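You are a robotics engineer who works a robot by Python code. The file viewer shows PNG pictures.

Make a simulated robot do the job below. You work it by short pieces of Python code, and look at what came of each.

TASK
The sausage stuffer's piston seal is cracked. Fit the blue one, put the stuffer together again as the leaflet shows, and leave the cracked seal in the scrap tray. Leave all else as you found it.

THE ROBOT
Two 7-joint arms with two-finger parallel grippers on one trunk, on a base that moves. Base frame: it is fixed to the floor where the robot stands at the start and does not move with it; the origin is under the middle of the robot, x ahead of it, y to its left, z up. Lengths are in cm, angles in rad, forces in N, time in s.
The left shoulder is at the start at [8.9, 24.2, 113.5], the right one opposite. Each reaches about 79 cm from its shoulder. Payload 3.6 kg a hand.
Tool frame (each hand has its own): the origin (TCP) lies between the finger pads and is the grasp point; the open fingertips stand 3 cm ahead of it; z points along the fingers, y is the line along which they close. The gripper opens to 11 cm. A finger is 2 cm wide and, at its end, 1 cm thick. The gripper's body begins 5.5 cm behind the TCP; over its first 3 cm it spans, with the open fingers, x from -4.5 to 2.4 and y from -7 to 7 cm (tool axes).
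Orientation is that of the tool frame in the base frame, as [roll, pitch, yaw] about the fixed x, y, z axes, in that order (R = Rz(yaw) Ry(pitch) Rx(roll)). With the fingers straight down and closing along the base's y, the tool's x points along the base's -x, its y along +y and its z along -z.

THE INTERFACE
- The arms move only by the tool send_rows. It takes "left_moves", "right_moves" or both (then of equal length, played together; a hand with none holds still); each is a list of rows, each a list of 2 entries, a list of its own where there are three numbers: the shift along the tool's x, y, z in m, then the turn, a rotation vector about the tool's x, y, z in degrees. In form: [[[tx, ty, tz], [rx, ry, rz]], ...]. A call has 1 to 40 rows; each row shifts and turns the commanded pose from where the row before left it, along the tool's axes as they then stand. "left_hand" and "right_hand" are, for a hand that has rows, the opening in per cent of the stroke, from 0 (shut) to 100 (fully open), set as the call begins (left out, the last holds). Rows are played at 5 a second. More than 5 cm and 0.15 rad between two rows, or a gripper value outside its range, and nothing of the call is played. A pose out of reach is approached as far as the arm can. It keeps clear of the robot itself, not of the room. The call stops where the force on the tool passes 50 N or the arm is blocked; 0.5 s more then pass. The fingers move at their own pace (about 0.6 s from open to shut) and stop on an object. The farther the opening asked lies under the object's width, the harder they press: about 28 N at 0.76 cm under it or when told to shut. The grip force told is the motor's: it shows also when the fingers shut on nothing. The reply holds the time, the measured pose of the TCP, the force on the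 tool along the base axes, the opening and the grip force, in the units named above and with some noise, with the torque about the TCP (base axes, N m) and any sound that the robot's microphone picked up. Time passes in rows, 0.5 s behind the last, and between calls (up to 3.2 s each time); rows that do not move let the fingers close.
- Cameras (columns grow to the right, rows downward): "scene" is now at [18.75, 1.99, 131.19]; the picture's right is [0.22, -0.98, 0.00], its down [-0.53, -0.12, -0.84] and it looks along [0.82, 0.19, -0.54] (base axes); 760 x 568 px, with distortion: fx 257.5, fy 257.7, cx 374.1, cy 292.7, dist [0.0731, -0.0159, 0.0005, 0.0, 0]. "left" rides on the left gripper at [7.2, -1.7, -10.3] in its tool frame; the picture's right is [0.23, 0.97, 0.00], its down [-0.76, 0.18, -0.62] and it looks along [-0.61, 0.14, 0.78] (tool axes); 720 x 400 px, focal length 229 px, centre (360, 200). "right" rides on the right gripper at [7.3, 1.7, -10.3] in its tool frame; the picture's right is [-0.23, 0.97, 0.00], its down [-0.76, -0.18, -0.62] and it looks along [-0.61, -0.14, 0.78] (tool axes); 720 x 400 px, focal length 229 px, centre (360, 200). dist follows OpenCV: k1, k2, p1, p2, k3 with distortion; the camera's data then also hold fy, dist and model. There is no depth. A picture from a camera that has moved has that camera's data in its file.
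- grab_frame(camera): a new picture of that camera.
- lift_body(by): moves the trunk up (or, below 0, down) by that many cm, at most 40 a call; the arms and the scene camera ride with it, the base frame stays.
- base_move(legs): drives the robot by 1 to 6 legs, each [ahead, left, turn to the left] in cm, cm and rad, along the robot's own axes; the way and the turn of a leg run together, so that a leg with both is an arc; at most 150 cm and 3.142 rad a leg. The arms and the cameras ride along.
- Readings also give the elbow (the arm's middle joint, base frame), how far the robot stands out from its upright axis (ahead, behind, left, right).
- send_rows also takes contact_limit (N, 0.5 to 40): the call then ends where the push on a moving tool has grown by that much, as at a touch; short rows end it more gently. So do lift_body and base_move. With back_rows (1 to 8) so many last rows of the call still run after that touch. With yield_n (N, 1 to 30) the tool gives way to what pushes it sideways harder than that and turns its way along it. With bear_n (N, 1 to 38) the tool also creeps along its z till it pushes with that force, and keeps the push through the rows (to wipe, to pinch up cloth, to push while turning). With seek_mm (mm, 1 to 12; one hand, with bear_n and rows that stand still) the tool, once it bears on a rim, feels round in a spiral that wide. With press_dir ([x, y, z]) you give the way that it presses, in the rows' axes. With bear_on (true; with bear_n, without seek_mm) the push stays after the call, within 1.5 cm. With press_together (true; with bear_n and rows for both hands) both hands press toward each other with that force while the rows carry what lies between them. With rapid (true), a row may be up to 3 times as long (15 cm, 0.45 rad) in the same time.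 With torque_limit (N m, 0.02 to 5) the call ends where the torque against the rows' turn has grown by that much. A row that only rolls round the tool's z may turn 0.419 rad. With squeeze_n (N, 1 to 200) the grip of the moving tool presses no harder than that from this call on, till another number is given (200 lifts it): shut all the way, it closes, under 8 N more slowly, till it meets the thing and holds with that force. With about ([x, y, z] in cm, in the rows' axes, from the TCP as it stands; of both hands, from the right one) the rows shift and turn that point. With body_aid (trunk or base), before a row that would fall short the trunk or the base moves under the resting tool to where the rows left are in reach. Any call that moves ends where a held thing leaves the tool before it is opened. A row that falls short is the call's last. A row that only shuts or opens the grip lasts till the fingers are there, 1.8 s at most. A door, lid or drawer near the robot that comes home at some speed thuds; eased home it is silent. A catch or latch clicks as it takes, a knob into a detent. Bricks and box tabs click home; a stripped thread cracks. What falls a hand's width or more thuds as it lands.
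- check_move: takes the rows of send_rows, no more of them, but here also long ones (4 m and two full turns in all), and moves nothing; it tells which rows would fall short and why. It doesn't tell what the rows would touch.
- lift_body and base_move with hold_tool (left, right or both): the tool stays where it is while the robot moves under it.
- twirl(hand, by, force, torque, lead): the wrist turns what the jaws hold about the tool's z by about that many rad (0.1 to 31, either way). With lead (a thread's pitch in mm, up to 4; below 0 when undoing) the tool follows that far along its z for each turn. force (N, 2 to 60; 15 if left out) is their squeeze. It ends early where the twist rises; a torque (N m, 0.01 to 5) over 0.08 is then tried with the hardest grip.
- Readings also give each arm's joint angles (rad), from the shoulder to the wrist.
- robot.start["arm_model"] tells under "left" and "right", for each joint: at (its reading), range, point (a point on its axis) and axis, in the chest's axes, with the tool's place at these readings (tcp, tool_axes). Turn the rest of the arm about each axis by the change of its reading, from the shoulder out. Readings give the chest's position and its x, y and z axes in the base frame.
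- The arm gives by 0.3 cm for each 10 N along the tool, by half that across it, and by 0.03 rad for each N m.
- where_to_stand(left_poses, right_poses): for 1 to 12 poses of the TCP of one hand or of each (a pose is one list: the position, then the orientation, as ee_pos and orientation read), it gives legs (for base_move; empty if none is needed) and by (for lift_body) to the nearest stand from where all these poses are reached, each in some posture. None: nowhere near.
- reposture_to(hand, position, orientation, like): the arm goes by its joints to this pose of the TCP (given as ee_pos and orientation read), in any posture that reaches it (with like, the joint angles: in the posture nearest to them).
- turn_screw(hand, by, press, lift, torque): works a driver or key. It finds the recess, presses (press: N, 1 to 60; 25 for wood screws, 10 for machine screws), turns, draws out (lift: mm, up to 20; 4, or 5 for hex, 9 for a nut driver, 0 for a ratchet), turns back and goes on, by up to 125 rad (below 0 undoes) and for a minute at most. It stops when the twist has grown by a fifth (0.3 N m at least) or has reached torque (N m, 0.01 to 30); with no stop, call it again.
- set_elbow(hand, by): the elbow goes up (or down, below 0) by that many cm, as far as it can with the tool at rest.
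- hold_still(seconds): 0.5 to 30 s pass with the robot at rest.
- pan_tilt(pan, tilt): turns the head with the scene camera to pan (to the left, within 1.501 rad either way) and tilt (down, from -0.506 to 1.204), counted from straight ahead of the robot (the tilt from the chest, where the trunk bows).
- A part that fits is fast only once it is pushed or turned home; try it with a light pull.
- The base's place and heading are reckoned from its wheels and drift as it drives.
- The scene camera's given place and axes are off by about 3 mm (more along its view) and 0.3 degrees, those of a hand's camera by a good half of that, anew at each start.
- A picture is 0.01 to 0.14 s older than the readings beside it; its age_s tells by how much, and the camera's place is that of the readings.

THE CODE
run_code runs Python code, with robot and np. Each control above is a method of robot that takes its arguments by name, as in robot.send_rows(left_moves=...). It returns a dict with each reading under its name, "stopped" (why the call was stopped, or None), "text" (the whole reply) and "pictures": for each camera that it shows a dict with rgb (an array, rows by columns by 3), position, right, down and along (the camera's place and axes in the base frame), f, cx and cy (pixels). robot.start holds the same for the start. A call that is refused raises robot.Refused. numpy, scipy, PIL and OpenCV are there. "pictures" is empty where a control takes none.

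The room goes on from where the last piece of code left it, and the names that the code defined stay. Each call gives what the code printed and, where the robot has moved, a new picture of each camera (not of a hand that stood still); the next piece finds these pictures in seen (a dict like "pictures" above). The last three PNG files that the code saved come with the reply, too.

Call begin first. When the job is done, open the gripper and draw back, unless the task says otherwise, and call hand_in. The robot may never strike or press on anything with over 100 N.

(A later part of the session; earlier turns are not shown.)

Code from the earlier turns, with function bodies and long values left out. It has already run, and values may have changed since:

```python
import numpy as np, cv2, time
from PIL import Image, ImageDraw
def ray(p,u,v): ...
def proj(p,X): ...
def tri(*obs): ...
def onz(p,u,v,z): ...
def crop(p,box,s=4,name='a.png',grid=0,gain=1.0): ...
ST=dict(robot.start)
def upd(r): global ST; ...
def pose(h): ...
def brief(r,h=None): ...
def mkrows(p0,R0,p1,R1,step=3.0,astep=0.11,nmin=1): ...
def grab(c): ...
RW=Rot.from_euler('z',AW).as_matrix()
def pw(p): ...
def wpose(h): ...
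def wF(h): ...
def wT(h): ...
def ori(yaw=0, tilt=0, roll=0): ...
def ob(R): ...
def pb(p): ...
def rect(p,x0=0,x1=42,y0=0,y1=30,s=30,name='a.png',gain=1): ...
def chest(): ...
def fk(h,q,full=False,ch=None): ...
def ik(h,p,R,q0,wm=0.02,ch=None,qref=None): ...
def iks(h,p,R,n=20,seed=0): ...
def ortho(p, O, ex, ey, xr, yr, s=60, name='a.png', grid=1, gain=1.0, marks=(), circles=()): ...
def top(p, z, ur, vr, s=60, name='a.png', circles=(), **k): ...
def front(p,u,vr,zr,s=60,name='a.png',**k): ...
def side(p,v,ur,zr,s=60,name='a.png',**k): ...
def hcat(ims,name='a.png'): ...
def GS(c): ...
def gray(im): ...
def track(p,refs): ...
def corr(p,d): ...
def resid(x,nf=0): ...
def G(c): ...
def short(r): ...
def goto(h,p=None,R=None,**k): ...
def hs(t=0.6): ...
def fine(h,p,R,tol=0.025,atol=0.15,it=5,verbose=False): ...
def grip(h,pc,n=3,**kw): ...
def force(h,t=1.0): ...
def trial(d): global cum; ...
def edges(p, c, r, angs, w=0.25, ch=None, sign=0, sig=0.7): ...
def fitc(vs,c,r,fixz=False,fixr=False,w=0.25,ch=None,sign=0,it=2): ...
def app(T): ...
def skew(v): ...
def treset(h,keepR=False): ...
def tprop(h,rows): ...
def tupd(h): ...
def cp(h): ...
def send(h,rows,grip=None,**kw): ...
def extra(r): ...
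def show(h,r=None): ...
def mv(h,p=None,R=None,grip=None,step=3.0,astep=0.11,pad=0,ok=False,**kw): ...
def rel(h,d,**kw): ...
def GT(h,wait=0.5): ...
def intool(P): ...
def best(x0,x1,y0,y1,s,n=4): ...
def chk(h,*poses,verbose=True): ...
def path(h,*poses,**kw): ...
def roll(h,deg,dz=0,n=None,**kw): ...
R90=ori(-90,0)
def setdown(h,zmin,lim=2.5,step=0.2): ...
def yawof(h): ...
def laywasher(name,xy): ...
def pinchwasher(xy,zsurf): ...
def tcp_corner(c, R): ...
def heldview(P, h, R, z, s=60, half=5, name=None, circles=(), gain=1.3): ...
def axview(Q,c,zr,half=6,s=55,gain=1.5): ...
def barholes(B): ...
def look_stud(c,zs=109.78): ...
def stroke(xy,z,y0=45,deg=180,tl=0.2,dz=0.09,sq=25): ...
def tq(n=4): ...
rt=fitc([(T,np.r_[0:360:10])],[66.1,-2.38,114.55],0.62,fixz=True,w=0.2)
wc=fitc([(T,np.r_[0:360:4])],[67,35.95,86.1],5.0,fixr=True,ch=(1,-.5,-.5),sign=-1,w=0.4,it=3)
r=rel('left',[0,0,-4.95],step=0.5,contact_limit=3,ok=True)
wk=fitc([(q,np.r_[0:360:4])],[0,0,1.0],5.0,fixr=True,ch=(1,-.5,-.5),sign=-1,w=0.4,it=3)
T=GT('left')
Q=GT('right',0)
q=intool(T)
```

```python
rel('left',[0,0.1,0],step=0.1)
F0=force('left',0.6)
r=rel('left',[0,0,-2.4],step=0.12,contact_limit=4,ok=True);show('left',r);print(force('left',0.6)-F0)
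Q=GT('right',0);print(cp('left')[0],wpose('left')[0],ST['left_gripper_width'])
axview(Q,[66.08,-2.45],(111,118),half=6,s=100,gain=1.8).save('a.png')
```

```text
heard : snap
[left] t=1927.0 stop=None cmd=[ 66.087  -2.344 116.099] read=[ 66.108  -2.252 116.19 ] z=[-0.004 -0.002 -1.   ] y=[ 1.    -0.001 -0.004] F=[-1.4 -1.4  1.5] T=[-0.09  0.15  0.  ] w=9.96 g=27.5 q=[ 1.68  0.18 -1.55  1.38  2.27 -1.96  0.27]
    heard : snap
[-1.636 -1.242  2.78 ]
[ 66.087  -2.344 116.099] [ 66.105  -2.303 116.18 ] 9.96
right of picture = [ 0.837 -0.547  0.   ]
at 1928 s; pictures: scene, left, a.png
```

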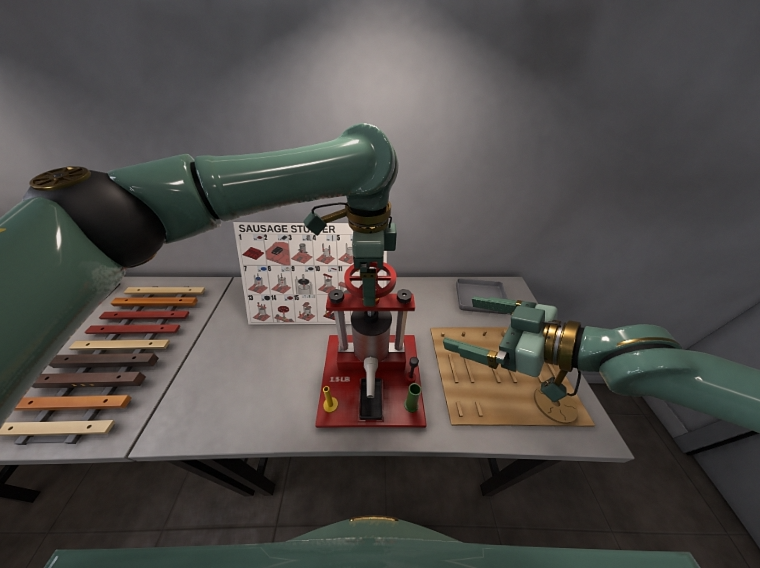

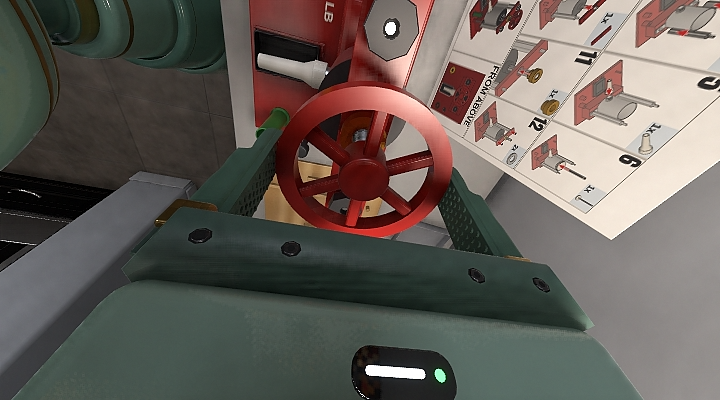

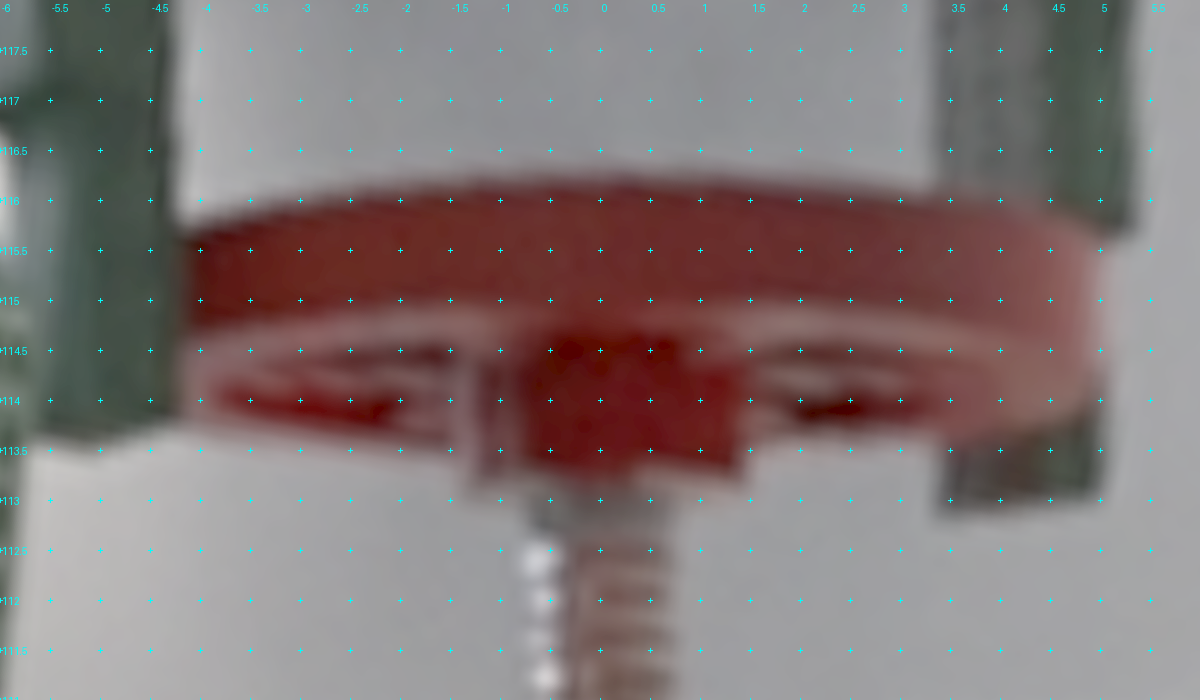

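```python
r=rel('left',[0,0,-0.4],step=0.1,contact_limit=7,ok=True);show('left',r);print('pressed',force('left',0.6)-F0,wpose('left')[0])
z0=wpose('left')[0][2]
r=rel('left',[0,0,0.6],step=0.1,contact_limit=12,ok=True);show('left',r);print('lifted',force('left',0.8)-F0,wpose('left')[0])
Q=GT('right',0);a=axview(Q,[66.08,-2.45],(107,118),half=4,s=70,gain=1.8)
r=rel('left',[0,0,-1.0],step=0.1,contact_limit=11,ok=True);show('left',r);print('down',force('left',0.8)-F0,wpose('left')[0])
Q=GT('right',0);b=axview(Q,[66.08,-2.45],(107,118),half=4,s=70,gain=1.8)
hcat([a,b],'a.png')
```

```text
[left] t=1929.1 stop=stopped in row 5 (left hand): the force on the tool changed by as much as was asked; the commanded pose now lies on the row's line, as far along as the tool got cmd=[ 65.975  -2.36  116.25 ] read=[ 65.975  -2.36  116.25 ] z=[-0.003  0.    -1.   ] y=[ 1.    -0.001 -0.003] F=[-0.8 -0.4 -1.2] T=[0.02 0.08 0.01] w=9.96 g=27.8 q=[ 1.68  0.18 -1.56  1.38  2.27 -1.96  0.28]
    stopped in row 5 (left hand) : the force on the tool changed by as much as was asked; the commanded pose now lies on the row's line, as far along as the tool got
pressed [-1.455  0.139  0.01 ] [ 65.982  -2.373 116.25 ]
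[left] t=1931.2 stop=None cmd=[ 65.975  -2.36  116.85 ] read=[ 66.186  -2.232 116.68 ] z=[-0.004 -0.002 -1.   ] y=[ 1.    -0.001 -0.004] F=[-0.4 -0.2 -7. ] T=[-0.06  0.06  0.  ] w=9.96 g=28.1 q=[ 1.7   0.18 -1.55  1.37  2.28 -1.97  0.28]
lifted [-0.942 -0.79  -4.99 ] [ 66.186  -2.232 116.68 ]
right of picture = [ 0.837 -0.547  0.   ]
[left] t=1934.2 stop=None cmd=[ 65.975  -2.36  115.85 ] read=[ 66.095  -2.3   116.25 ] z=[ 0.001  0.    -1.   ] y=[1.    0.    0.001] F=[2.  1.4 6.2] T=[ 0.07  0.04 -0.04] w=9.96 g=28.1 q=[ 1.68  0.18 -1.56  1.38  2.26 -1.96  0.27]
down [1.325 0.031 7.19 ] [ 66.095  -2.3   116.25 ]
right of picture = [ 0.837 -0.547  0.   ]
at 1935 s; pictures: scene, a.png
```

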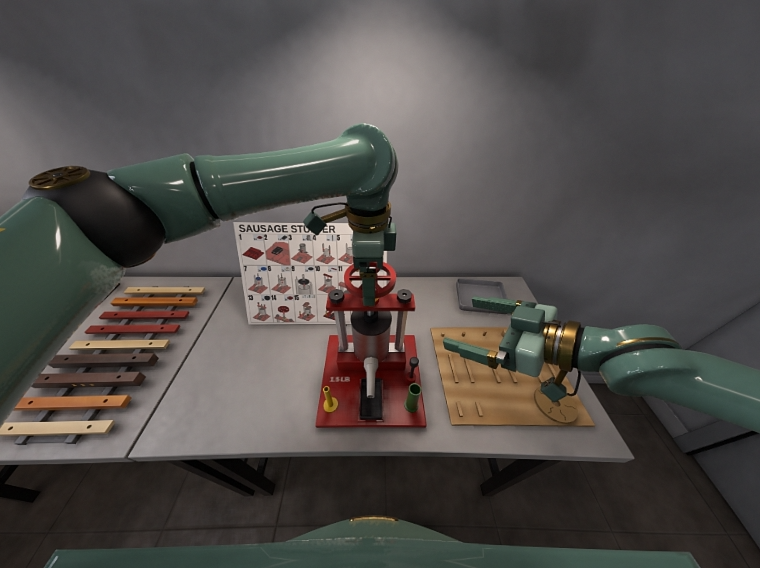

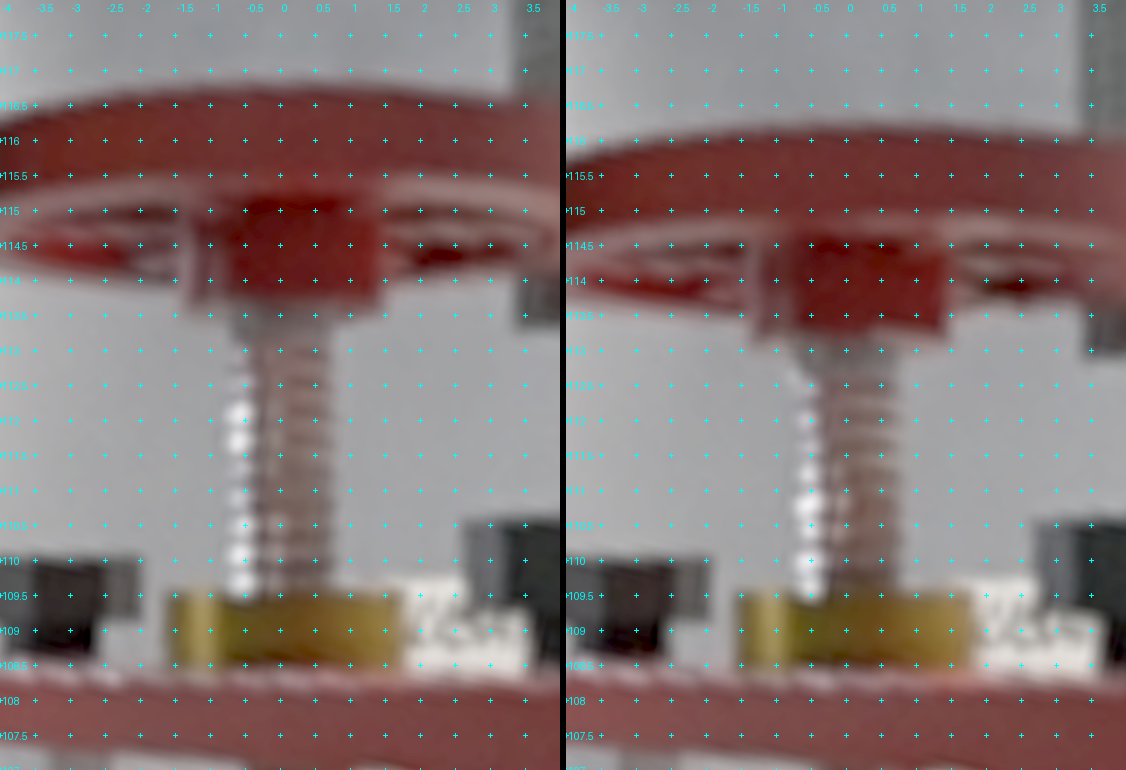

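```python
rel('left',[0,0,0.3],step=0.1);print(force('left',0.5)-F0)
grip('left',100,5)
r=rel('left',[0,0,6],step=0.6,contact_limit=4,ok=True);show('left',r);print(force('left',0.5))
treset('left')
T=GT('left');wq=fitc([(T,np.r_[0:360:4])],[66.1,-2.4,115.2],5.0,fixr=True,ch=(1,-.5,-.5),sign=-1,w=0.4,it=3);print(wq)
path('left',([66,-2.4,124],R90),([55,22,122],R90))
path('right',([55,-27,114],ori(52,68)),([58,-38,108],ori(0,45)),grip=88)
Q=GT('right');S=G('scene')
Image.fromarray(Q['rgb']).resize((1440,800),Image.LANCZOS).save('t.png')
top(S,86,(70,105),(-55,-20),s=25,name='b.png',grid=2,gain=1.3)
```

```text
[-0.057  0.171  2.8  ]
[left] t=1940.4 stop=None cmd=[ 66.129  -2.315 122.177] read=[ 66.272  -2.297 122.12 ] z=[-0.002 -0.    -1.   ] y=[ 1.     0.    -0.002] F=[ 0.6 -0.1 -1.1] T=[-0.01 -0.01  0.01] w=11.03 g=0.0 q=[ 1.81  0.16 -1.55  1.33  2.43 -2.05  0.3 ]
[ 0.033 -0.03   0.05 ]
(array([ 66.295,  -2.328, 115.217]), 5.0, 0.018, 88)
at 1950 s; pictures: scene, right, left, t.png, b.png
```

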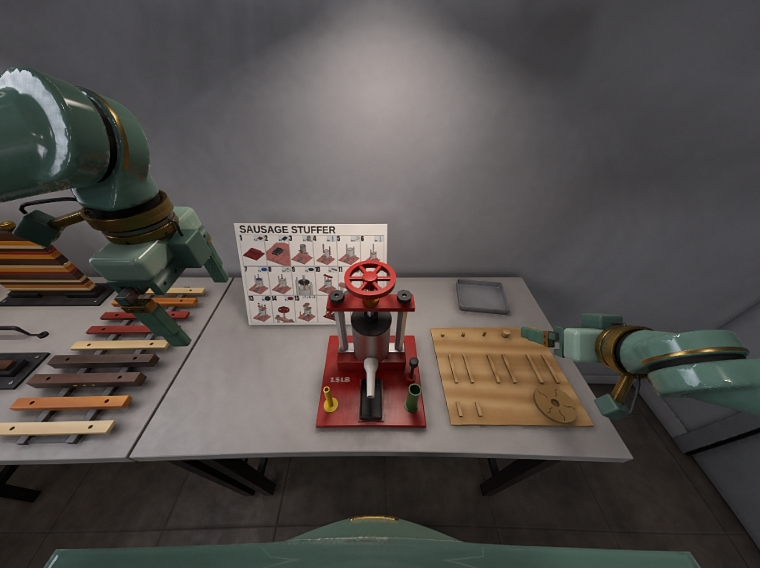

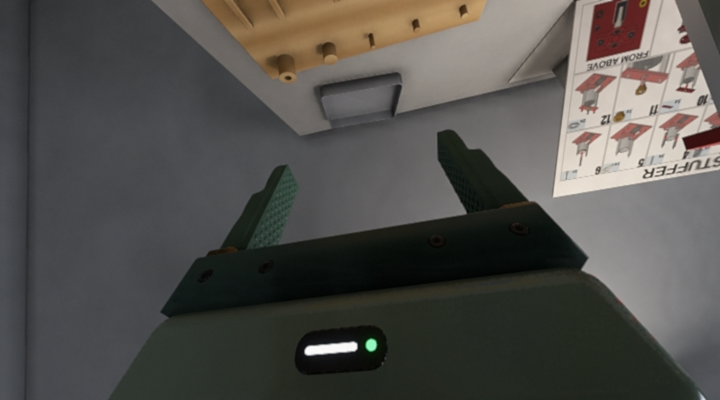

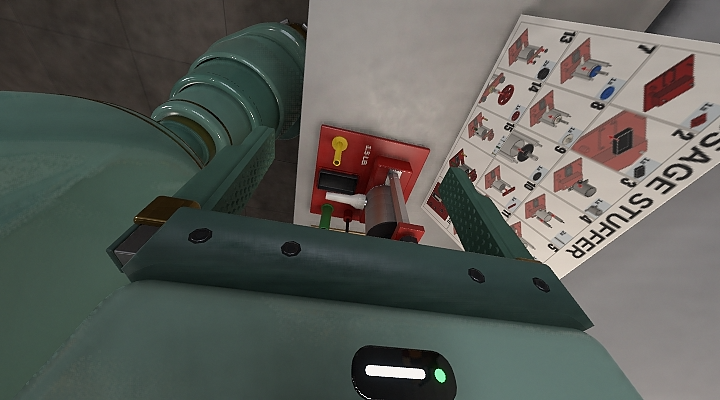

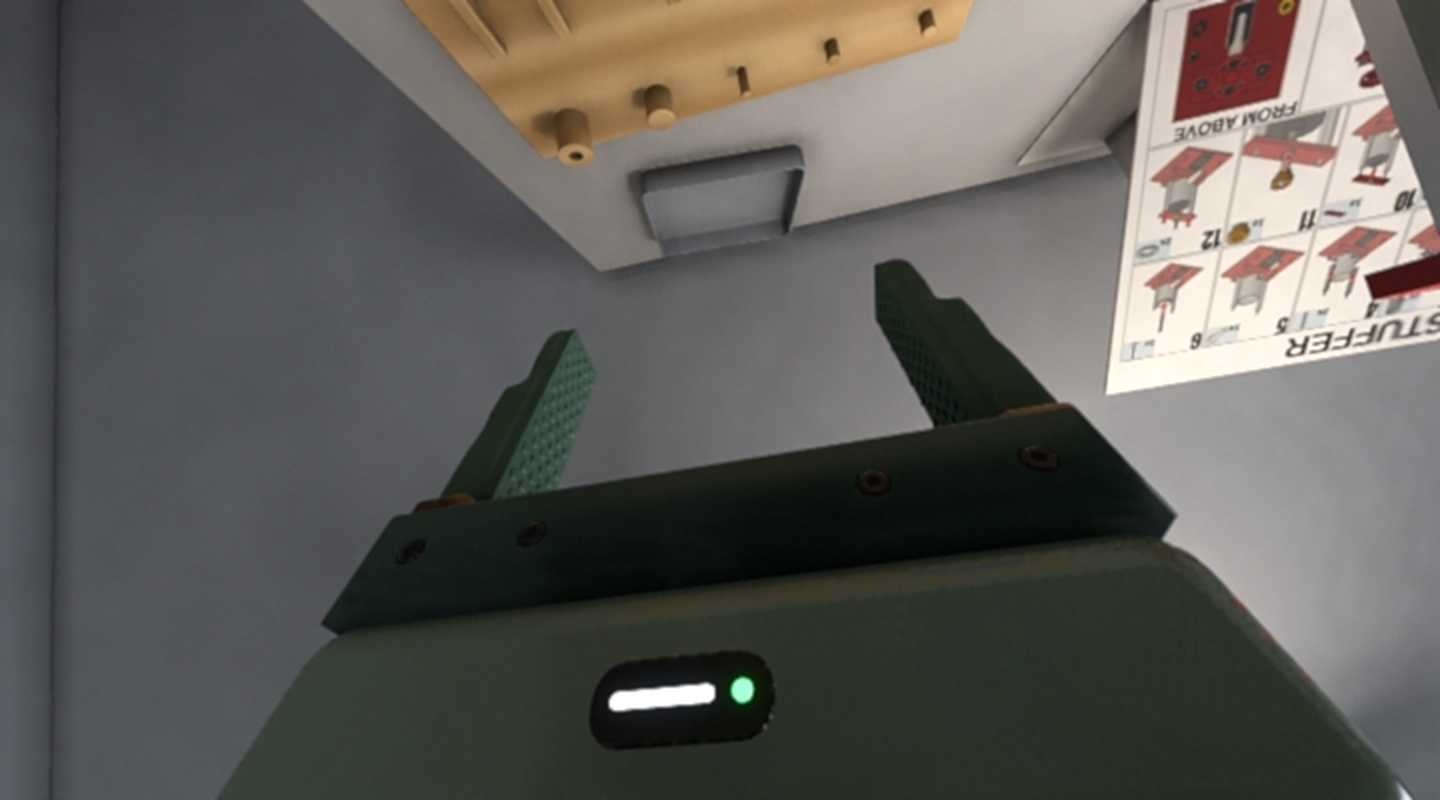

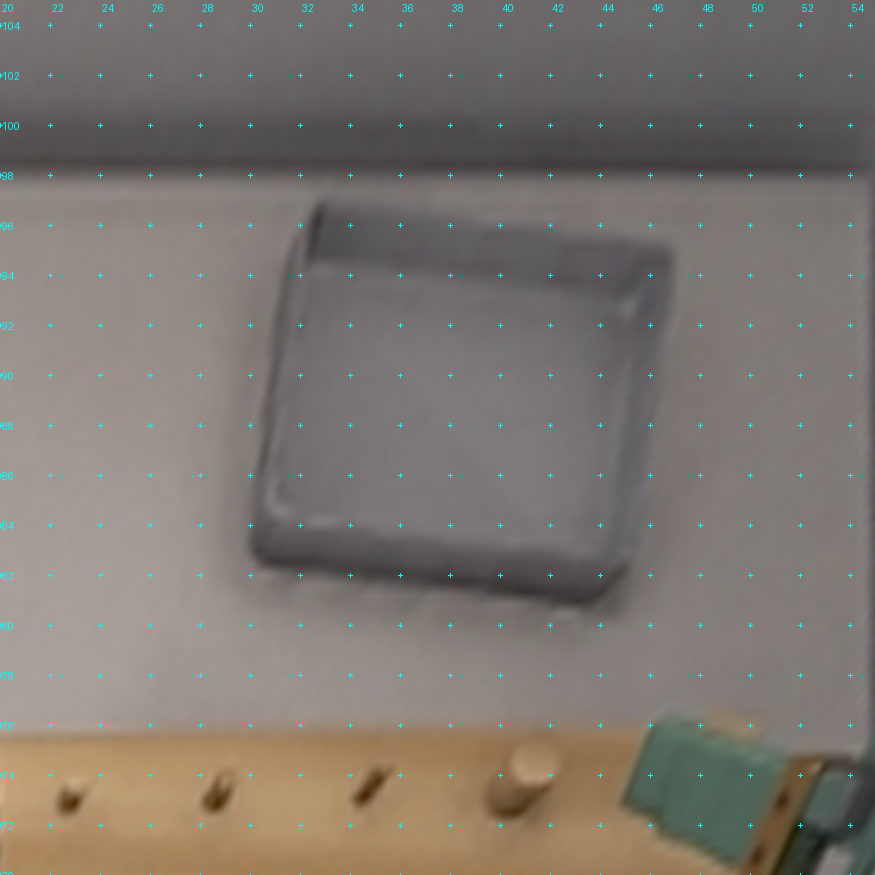

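```python
r=hs(0.5);print(r['text'])
from scipy.spatial.transform import Rotation as Rot
def bpose(p,R):
    return [*(RW@np.array(p,float)).tolist(),*Rot.from_matrix(RW@R).as_euler('xyz').tolist()]
for R in (ori(0,30),ori(0,45,180),ori(0,20),ori(0,35,180)):
    print(R.round(2).tolist())
    try:
        w=robot.where_to_stand(right_poses=[bpose([88.5,-38.8,87.3],R),bpose([88.5,-38.8,95],R)]);print(w['text'] if isinstance(w,dict) else w)
    except Exception as e: print(e)
top(S,84,(35,80),(-60,10),s=14,name='b.png',grid=5,gain=1.3)
```

```text
t: 1950.2
left_ee_pos: [47.09, 35.6, 122.06]
left_orientation: [-3.14, 0.0, 1.838]
left_contact_force: [-0.9, 0.3, 0.3]
left_mean force: [-0.05, -0.29, -0.13]
left_wrist_torque: [-0.02, 0.0, 0.02]
left_gripper_width: 11.03
left_finger_force: 0.1
left_joint angles: [1.861, 1.031, -1.548, 2.133, 2.513, -2.096, 0.264]
left_elbow: [26.09, 54.82, 136.99]
right_ee_pos: [66.04, -21.29, 108.02]
right_orientation: [3.136, 0.789, -2.871]
right_contact_force: [-0.5, 0.2, -0.7]
right_mean force: [0.05, -0.13, -0.23]
right_wrist_torque: [0.0, 0.0, -0.02]
right_gripper_width: 9.65
right_finger_force: 0.1
right_joint angles: [1.114, 1.517, -1.508, 2.389, 0.719, -1.065, 1.576]
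right_elbow: [40.14, -49.67, 130.48]
trunk travel left (down, up): [-43.9, 32.4]
robot x, y, heading: [17.78, 1.6, 0.265]
stands out: [43.9, 32.5, 55.8, 61.8]
chest position: [19.93, 2.32, 132.49]
chest axes: [[0.964, 0.2606, -0.0524], [-0.261, 0.9654, 0.0], [0.0506, 0.0136, 0.9986]]
head pan, tilt: [0.0, 0.798]
[[-0.87, 0.0, 0.5], [0.0, 1.0, 0.0], [-0.5, 0.0, -0.87]]
legs: [[7.5, 0.0, 0.0]]
by: -20.0
[[0.71, 0.0, 0.71], [0.0, -1.0, 0.0], [0.71, 0.0, -0.71]]
legs: []
by: -30.0
[[-0.94, 0.0, 0.34], [0.0, 1.0, 0.0], [-0.34, 0.0, -0.94]]
legs: [[15.0, 0.0, 0.0]]
by: -10.0
[[0.82, 0.0, 0.57], [0.0, -1.0, 0.0], [0.57, 0.0, -0.82]]
legs: []
by: -30.0
at 1950 s; pictures: scene, b.png
```

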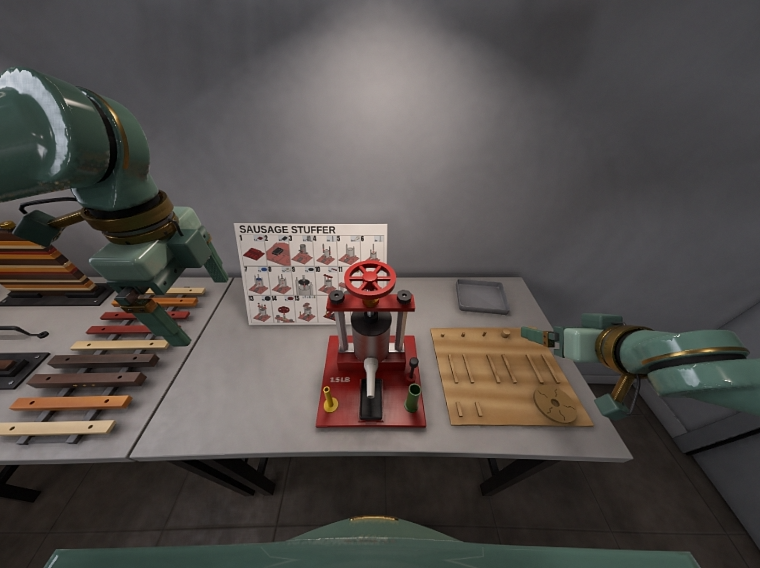

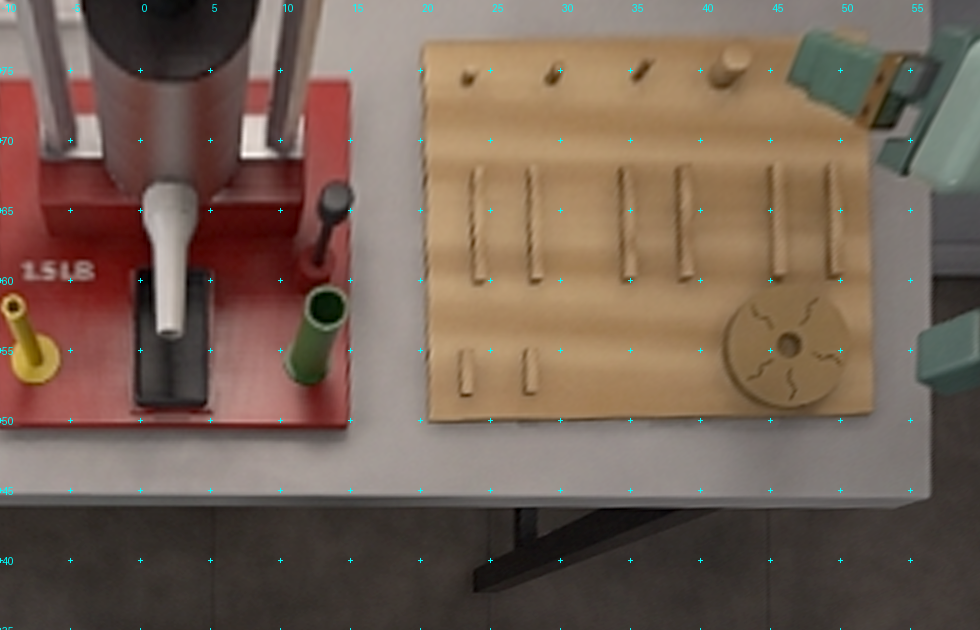

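```python
print(hs(0.5).get("right joints allow a turn about the tool's z of"))
for s in (1,-1):
    print(s,robot.check_move(right_moves=[[[0,0,0],[0,0,s*15]]]*12)['text'])
RU=ori(0,45,180)
print(chk('right',([58,-42,106],ori(0,45,-90)),([55,-45.5,102],RU),([53.4,-45.5,87.9],RU)))
```

```text
None
1 right hand would fall short: row 11, 12 (row 11: the arm would meet the robot's body; short by 0.0 cm and 0.209 rad; another posture of the arm reaches the last pose; with body_aid the robot looks for a place from which the rows are in reach)
-1 every row is in reach
19 every row is in reach
True
at 1951 s; pictures: scene
```

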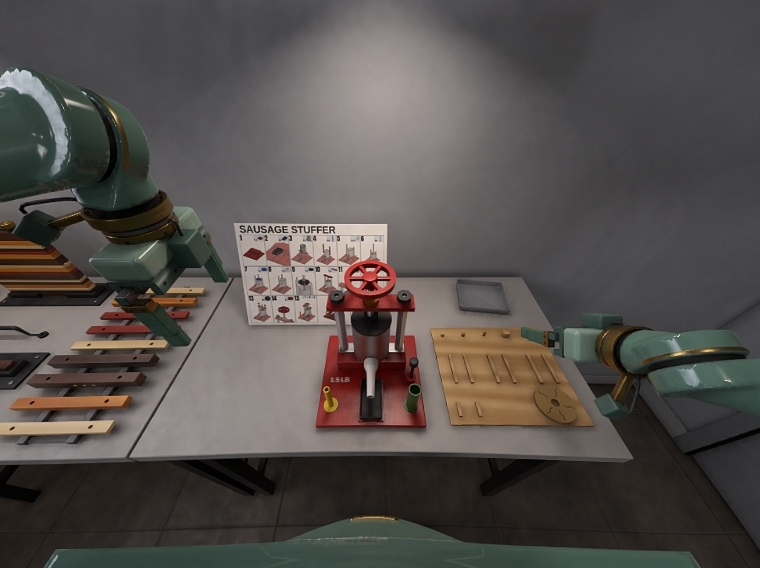

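```python
path('right',([58,-42,106],ori(0,45,-90)),([55,-45.5,102],RU),([53.4,-45.5,92],RU),grip=92)
Q=GT('right');show('right',hs(0.5))
sc=fitc([(Q,np.r_[0:360:5])],[54.8,-45.5,85.65],4.3,fixz=True,w=0.4,it=3);print(sc)
hc=fitc([(Q,np.r_[0:360:10])],[54.8,-45.5,85.65],0.85,fixz=True,w=0.3,it=3);print(hc)
top(Q,85.65,(48,62),(-52.5,-38.5),s=55,name='b.png',circles=[(*sc[0][:2],sc[1]),(*hc[0][:2],hc[1])],grid=1)
```

```text
[right] t=1959.9 stop=None cmd=[ 53.349 -45.52   92.025] read=[ 53.257 -45.597  92.12 ] z=[ 0.706 -0.001 -0.708] y=[-0.002 -1.    -0.001] F=[-0.9  1.2 -0.6] T=[-0.03  0.01  0.03] w=10.08 g=0.0 q=[ 0.7   1.46 -1.62  2.   -0.19 -0.66 -1.09]
    left_mean force : [-0.26, -0.15, -0.16]
    right_mean force : [-0.24, 0.08, 0.15]
(array([ 54.776, -45.447,  85.65 ]), 4.189, 0.009, 70)
(array([ 54.768, -45.452,  85.65 ]), 0.869, 0.005, 36)
at 1960 s; pictures: scene, right, b.png
```

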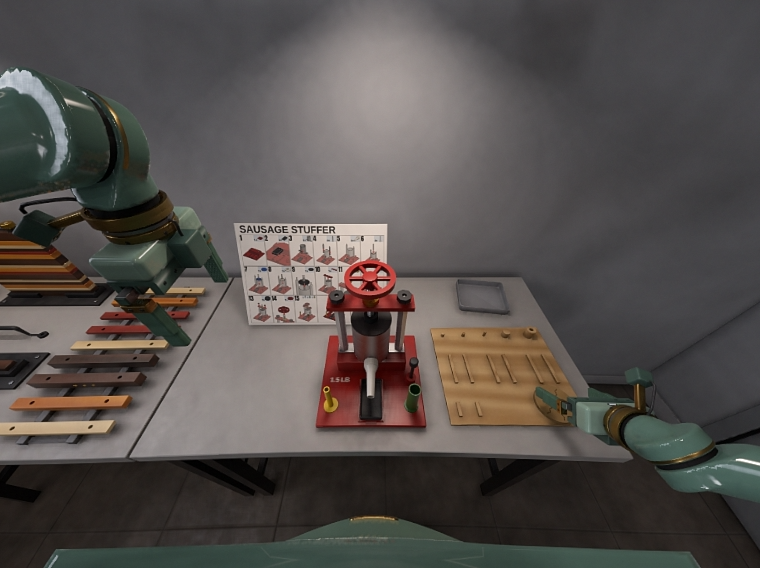

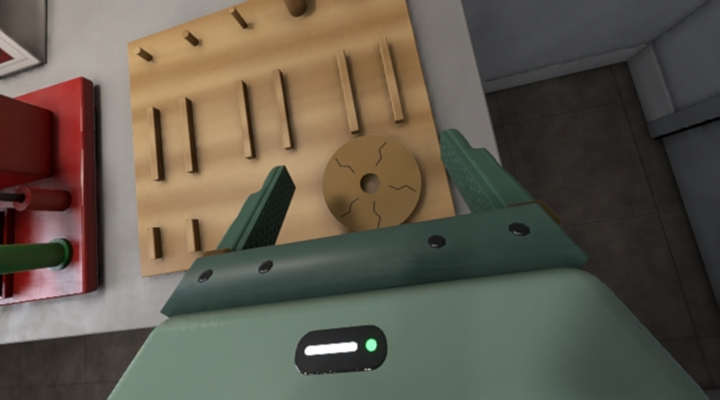

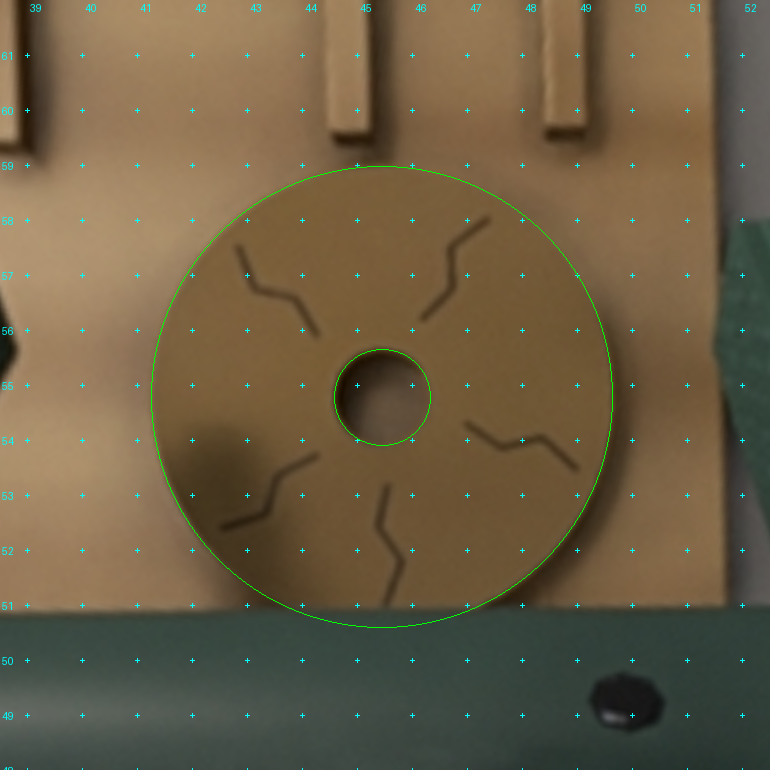

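```python
mv('right',[53.38,-45.45,88.6],RU,step=0.6,contact_limit=4)
r=setdown('right',87.4,lim=2.5,step=0.1)
rel('right',[0,0,0.08],step=0.1)
grip('right',60,8,squeeze_n=15);show('right',hs(0.5))
rel('right',[0,0,3],step=0.4)
Q=GT('right');show('right',hs(0.5))
zc=cp('right')[0][2]-2.2
sc=fitc([(Q,np.r_[0:360:5])],[54.8,-45.45,zc],4.19,fixr=True,w=0.4,it=3);print(sc,cp('right')[0])
top(Q,zc,(48,62),(-52.5,-38.5),s=55,name='b.png',circles=[(*sc[0][:2],sc[1])],grid=1)
```

```text
[right] t=1964.3 stop=stopped in row 11 (right hand): the force on the tool changed by as much as was asked; the commanded pose now lies on the row's line, as far along as the tool got cmd=[ 53.384 -45.435  87.56 ] read=[ 53.384 -45.435  87.56 ] z=[ 0.705  0.    -0.709] y=[ 0.001 -1.     0.   ] F=[-0.7 -0.4  2.5] T=[-0.08  0.02 -0.04] w=10.08 g=0.1 q=[ 0.62  1.35 -1.62  1.86 -0.33 -0.66 -0.96]
    stopped in row 11 (right hand) : the force on the tool changed by as much as was asked; the commanded pose now lies on the row's line, as far along as the tool got
[right] t=1967.8 stop=None cmd=[ 53.431 -45.441  87.62 ] read=[ 53.508 -45.437  87.61 ] z=[ 0.705  0.003 -0.71 ] y=[ 0.002 -1.    -0.003] F=[ 0.5  0.2 -0.1] T=[ 0.01  0.04 -0.02] w=8.43 g=13.8 q=[ 0.63  1.35 -1.62  1.86 -0.32 -0.66 -0.97]
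    left_mean force : [-0.3, -0.23, -0.13]
    right_mean force : [0.28, 0.25, 0.41]
[right] t=1970.7 stop=None cmd=[ 53.435 -45.398  90.688] read=[ 53.438 -45.315  90.84 ] z=[ 0.705  0.003 -0.71 ] y=[ 0.002 -1.    -0.003] F=[-0.1  0.7 -0.6] T=[ 0.02 -0.01 -0.01] w=8.43 g=13.5 q=[ 0.67  1.43 -1.61  1.97 -0.22 -0.66 -1.06]
    left_mean force : [0.15, -0.03, -0.04]
    right_mean force : [0.02, 0.08, -0.1]
(array([ 54.715, -45.424,  88.675]), 4.19, 0.008, 59) [ 53.435 -45.398  90.688]
at 1971 s; pictures: scene, right, b.png
```

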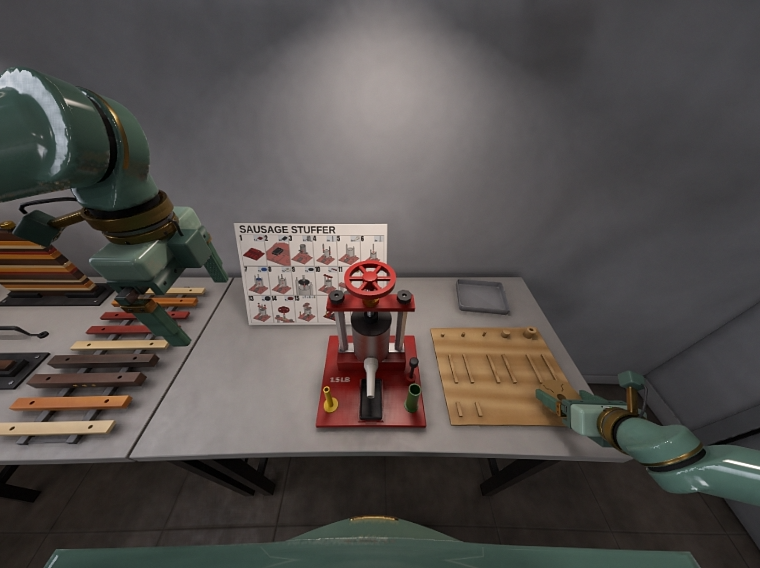

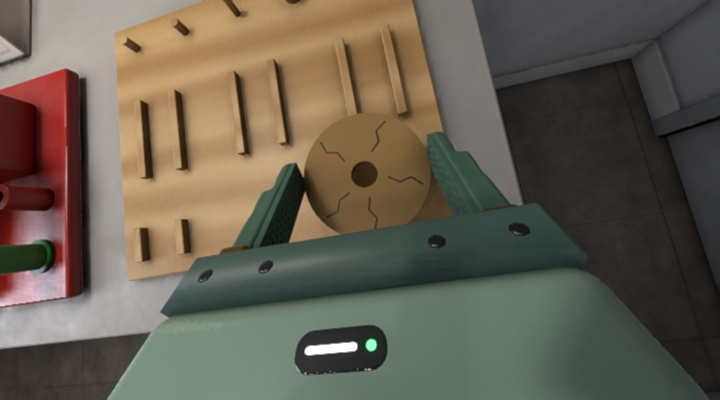

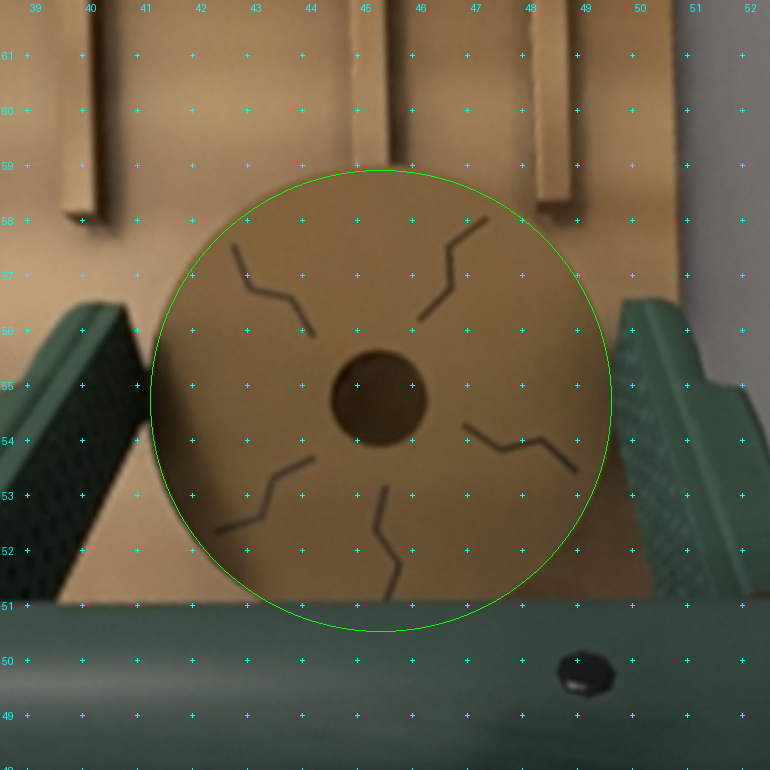

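```python
path('right',([54,-45,98],RU),([68,-40,104],RU),([70,-39,112],RU),step=1.5)
r=upd(robot.lift_body(by=-16,contact_limit=10));treset('left');treset('right');show('right',r);show('left',r);print(r['chest position'],r['chest axes'],r['stands out'])
RU2=ori(-7,45,180)
print(chk('right',([80,-38,96],RU2),([88.2,-38.6,94],RU2),([88.2,-38.6,87],RU2)))
```

```text
[right] t=1987.3 stop=None cmd=[ 70.121 -39.054  96.08 ] read=[ 70.121 -39.054  96.08 ] z=[ 0.705  0.001 -0.71 ] y=[ 0.    -1.    -0.001] F=[ 0.5 -0.2 -0.9] T=[-0.03 -0.02 -0.03] w=8.43 g=13.8 q=[ 1.    1.34 -0.98  2.16  1.08 -1.2  -1.86]
[left] t=1987.3 stop=None cmd=[ 54.889  21.811 106.08 ] read=[ 54.889  21.811 106.08 ] z=[-0.002 -0.002 -1.   ] y=[ 1.     0.    -0.002] F=[ 0.5 -0.1  0.5] T=[-0.   -0.01  0.  ] w=11.03 g=0.1 q=[ 2.02  1.1  -1.54  2.29  2.56 -2.09  0.35]
[24.02, 3.49, 116.42] [[0.9516, 0.2572, -0.1684], [-0.261, 0.9654, 0.0001], [0.1625, 0.0439, 0.9857]] [55.0, 32.5, 56.8, 61.1]
6 every row is in reach
True
at 1987 s; pictures: scene, right, left
```

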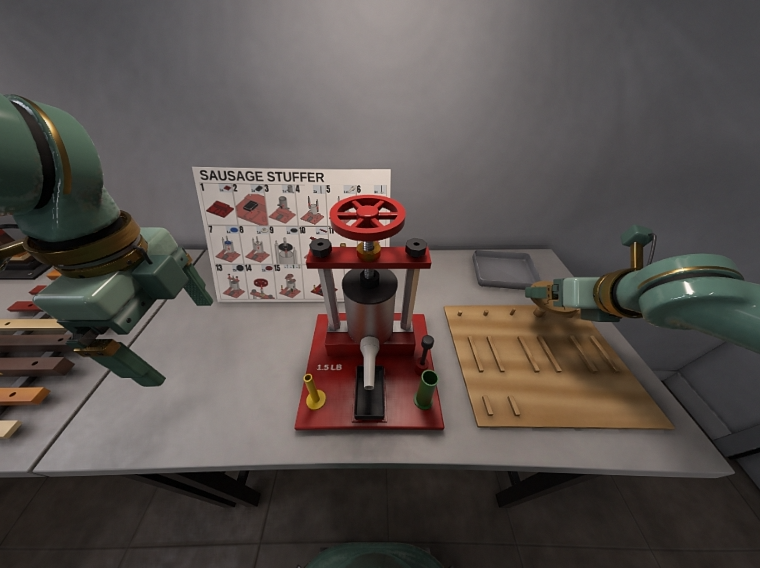

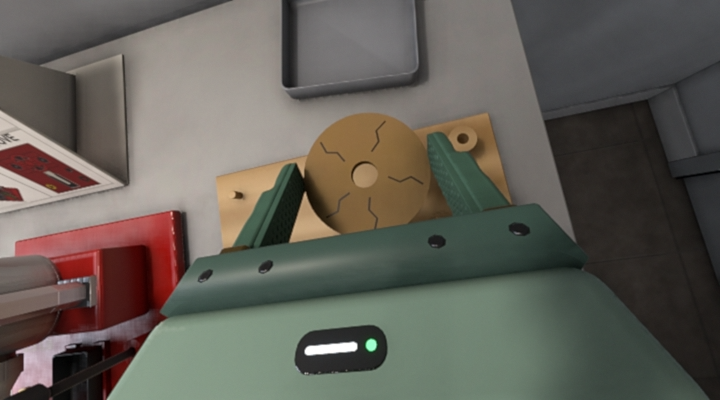

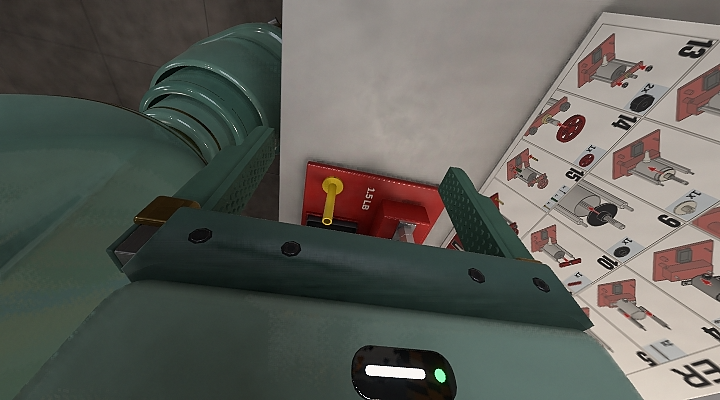

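```python
path('right',([80,-38.3,96],RU2),step=1.5)
Q0=GT('right')
a=top(Q0,86,(80,99),(-48,-29),s=36,name=None,grid=1,gain=1.5)
path('right',([87.8,-38.5,93],RU2),step=1.2)
Q=GT('right');show('right',hs(0.5))
b=top(Q,86,(80,99),(-48,-29),s=36,name=None,grid=1,gain=1.5)
hcat([a,b],'b.png')
```

```text
[right] t=1992.8 stop=None cmd=[ 87.795 -38.528  93.041] read=[ 87.77  -38.584  93.09 ] z=[ 0.703 -0.087 -0.706] y=[-0.121 -0.993  0.002] F=[-0.1 -0.6 -0.3] T=[-0.01 -0.02 -0.01] w=8.43 g=13.8 q=[ 1.21  0.77 -1.    1.36  1.02 -1.19 -2.12]
    left_mean force : [0.03, 0.02, -0.31]
    right_mean force : [-0.57, -0.1, -0.1]
at 1993 s; pictures: scene, right, b.png
```

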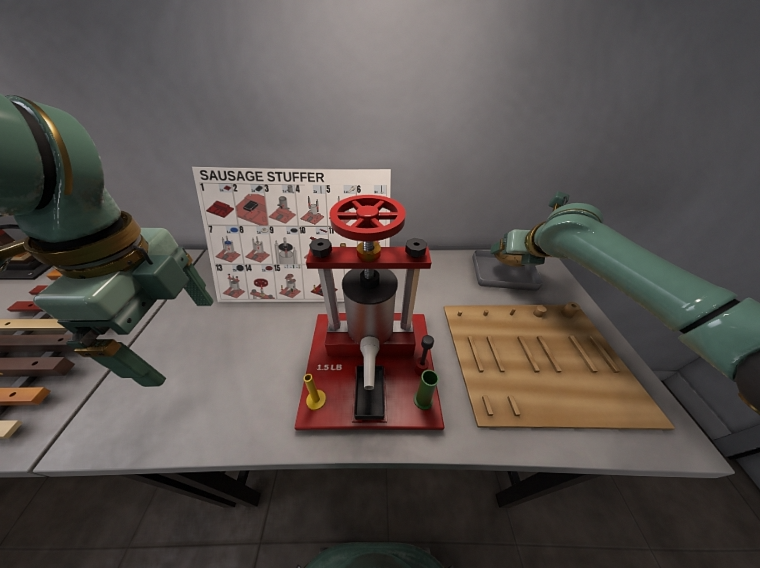

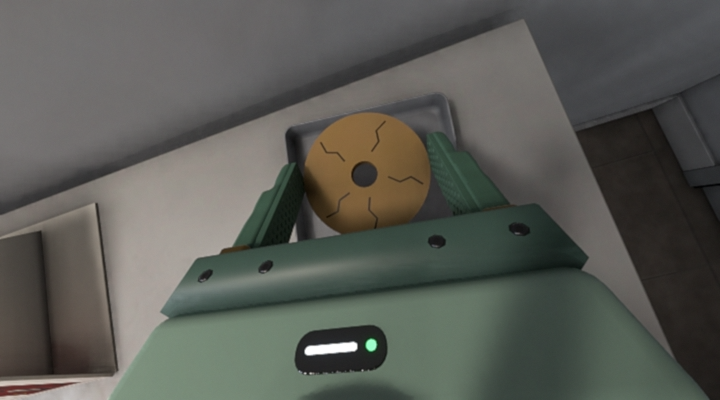

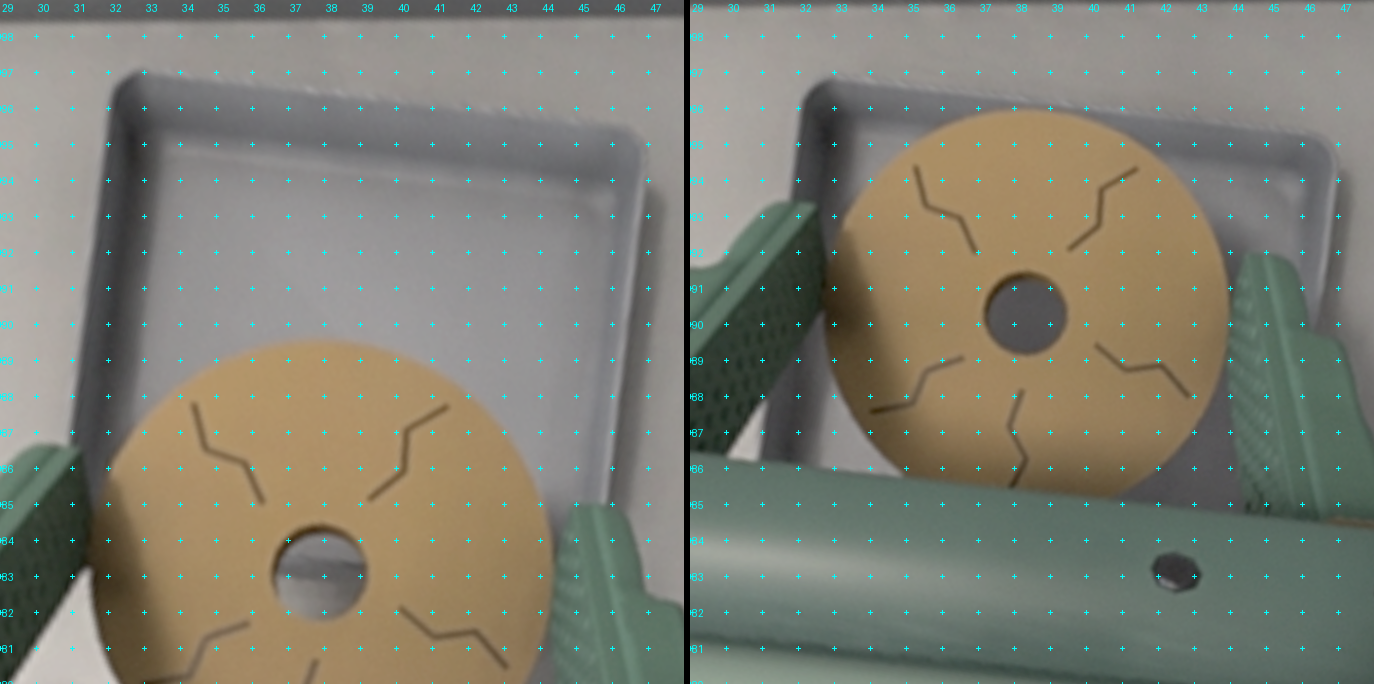

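```python
r=mv('right',[87.95,-38.55,88.2],RU2,step=0.4,contact_limit=3,ok=True);show('right',r)
if not r['stopped']:
    r=setdown('right',86.4,lim=2.5,step=0.1)
Q=GT('right')
top(Q,85,(80,99),(-48,-29),s=36,name='b.png',grid=1,gain=1.5);print(force('right',0.5))
```

```text
[right] t=1995.9 stop=None cmd=[ 87.974 -38.57   88.254] read=[ 88.023 -38.57   88.37 ] z=[ 0.701 -0.092 -0.707] y=[-0.129 -0.992  0.001] F=[-0.   0.7 -1.5] T=[-0.02  0.01 -0.02] w=8.43 g=13.4 q=[ 1.15  0.73 -1.03  1.28  0.92 -1.07 -2.13]
[right] t=1999.1 stop=stopped in row 13 (right hand): the force on the tool changed by as much as was asked; the commanded pose now lies on the row's line, as far along as the tool got cmd=[ 87.982 -38.414  87.35 ] read=[ 87.982 -38.414  87.35 ] z=[ 0.701 -0.092 -0.707] y=[-0.129 -0.992  0.001] F=[ 0.1 -0.5  0. ] T=[ 0.01 -0.01  0.03] w=8.43 g=13.9 q=[ 1.13  0.72 -1.03  1.26  0.9  -1.04 -2.13]
    stopped in row 13 (right hand) : the force on the tool changed by as much as was asked; the commanded pose now lies on the row's line, as far along as the tool got
[0.222 0.053 0.24 ]
at 2000 s; pictures: scene, right, b.png
```

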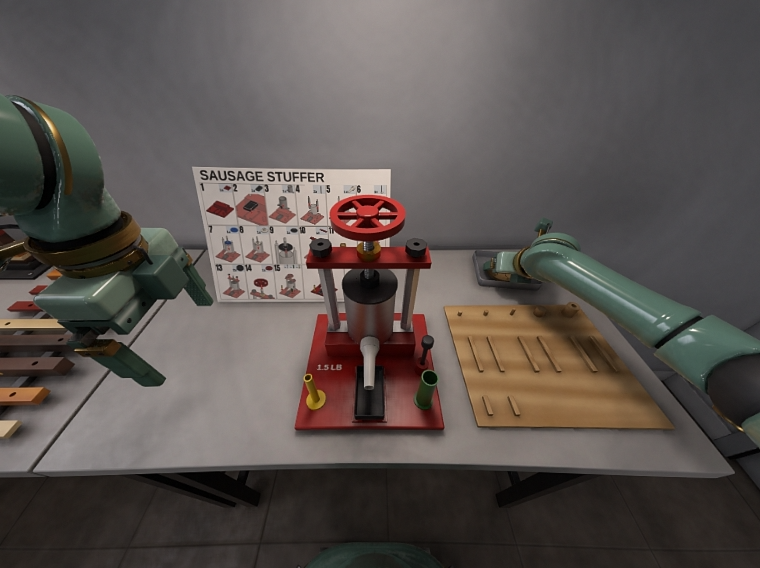

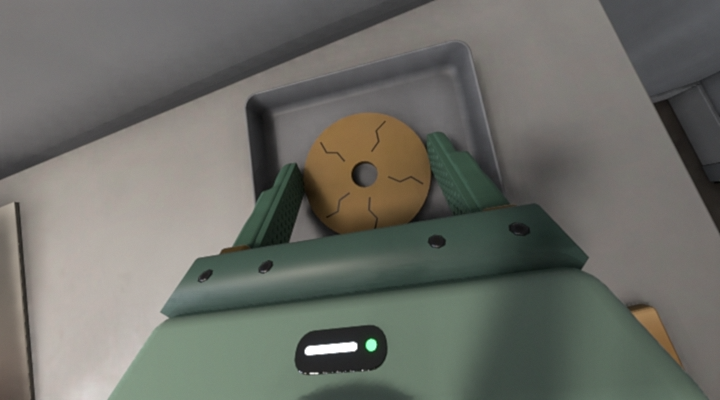

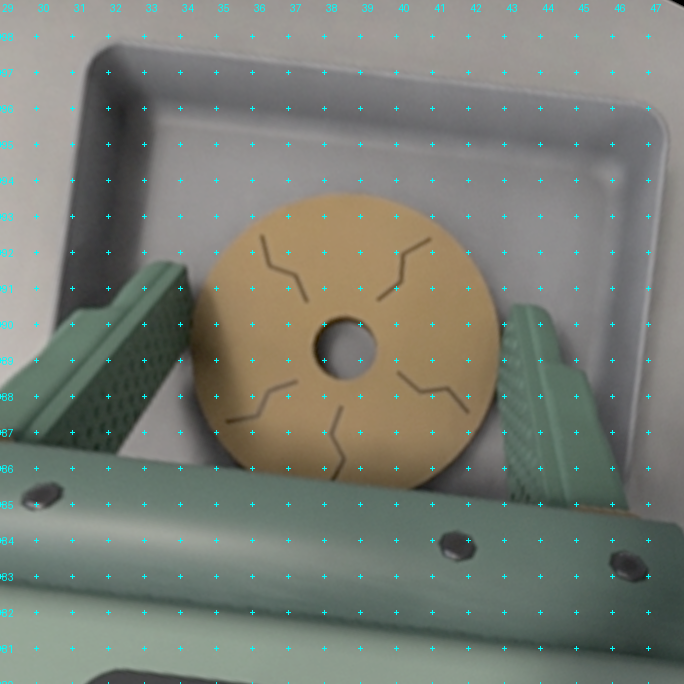

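```python
r=grip('right',84,6);extra(r);show('right',hs(0.5))
r=rel('right',[0,0,8],step=0.5,contact_limit=4,ok=True);show('right',r)
mv('right',[84,-38,98],RU2,step=1.5,grip=100)
Q=GT('right')
sc=fitc([(Q,np.r_[0:360:5])],[89.3,-38.5,85.2],4.19,fixr=True,w=0.5,it=3);print(sc)
top(Q,85.2,(80,99),(-48,-29),s=36,name='b.png',grid=1,gain=1.5)
```

```text
left_mean force : [-0.03, 0.07, 0.04]
    right_mean force : [-0.01, -0.2, 0.01]
[right] t=2002.1 stop=None cmd=[ 88.009 -38.411  87.355] read=[ 88.036 -38.408  87.36 ] z=[ 0.7   -0.089 -0.709] y=[-0.127 -0.992 -0.   ] F=[-0.2  0.1 -0.3] T=[-0.03 -0.01  0.  ] w=9.21 g=0.1 q=[ 1.13  0.72 -1.03  1.26  0.9  -1.04 -2.13]
    left_mean force : [0.13, -0.1, -0.09]
    right_mean force : [0.12, -0.17, -0.06]
[right] t=2006.4 stop=None cmd=[ 87.976 -38.438  95.334] read=[ 87.923 -38.481  95.3  ] z=[ 0.7   -0.089 -0.709] y=[-0.127 -0.992 -0.   ] F=[-0.5 -0.7  0. ] T=[-0.03  0.01  0.01] w=9.21 g=0.0 q=[ 1.25  0.77 -1.    1.37  1.06 -1.25 -2.1 ]
(array([ 89.239, -38.641,  85.477]), 4.19, 0.007, 72)
at 2008 s; pictures: scene, right, b.png
```

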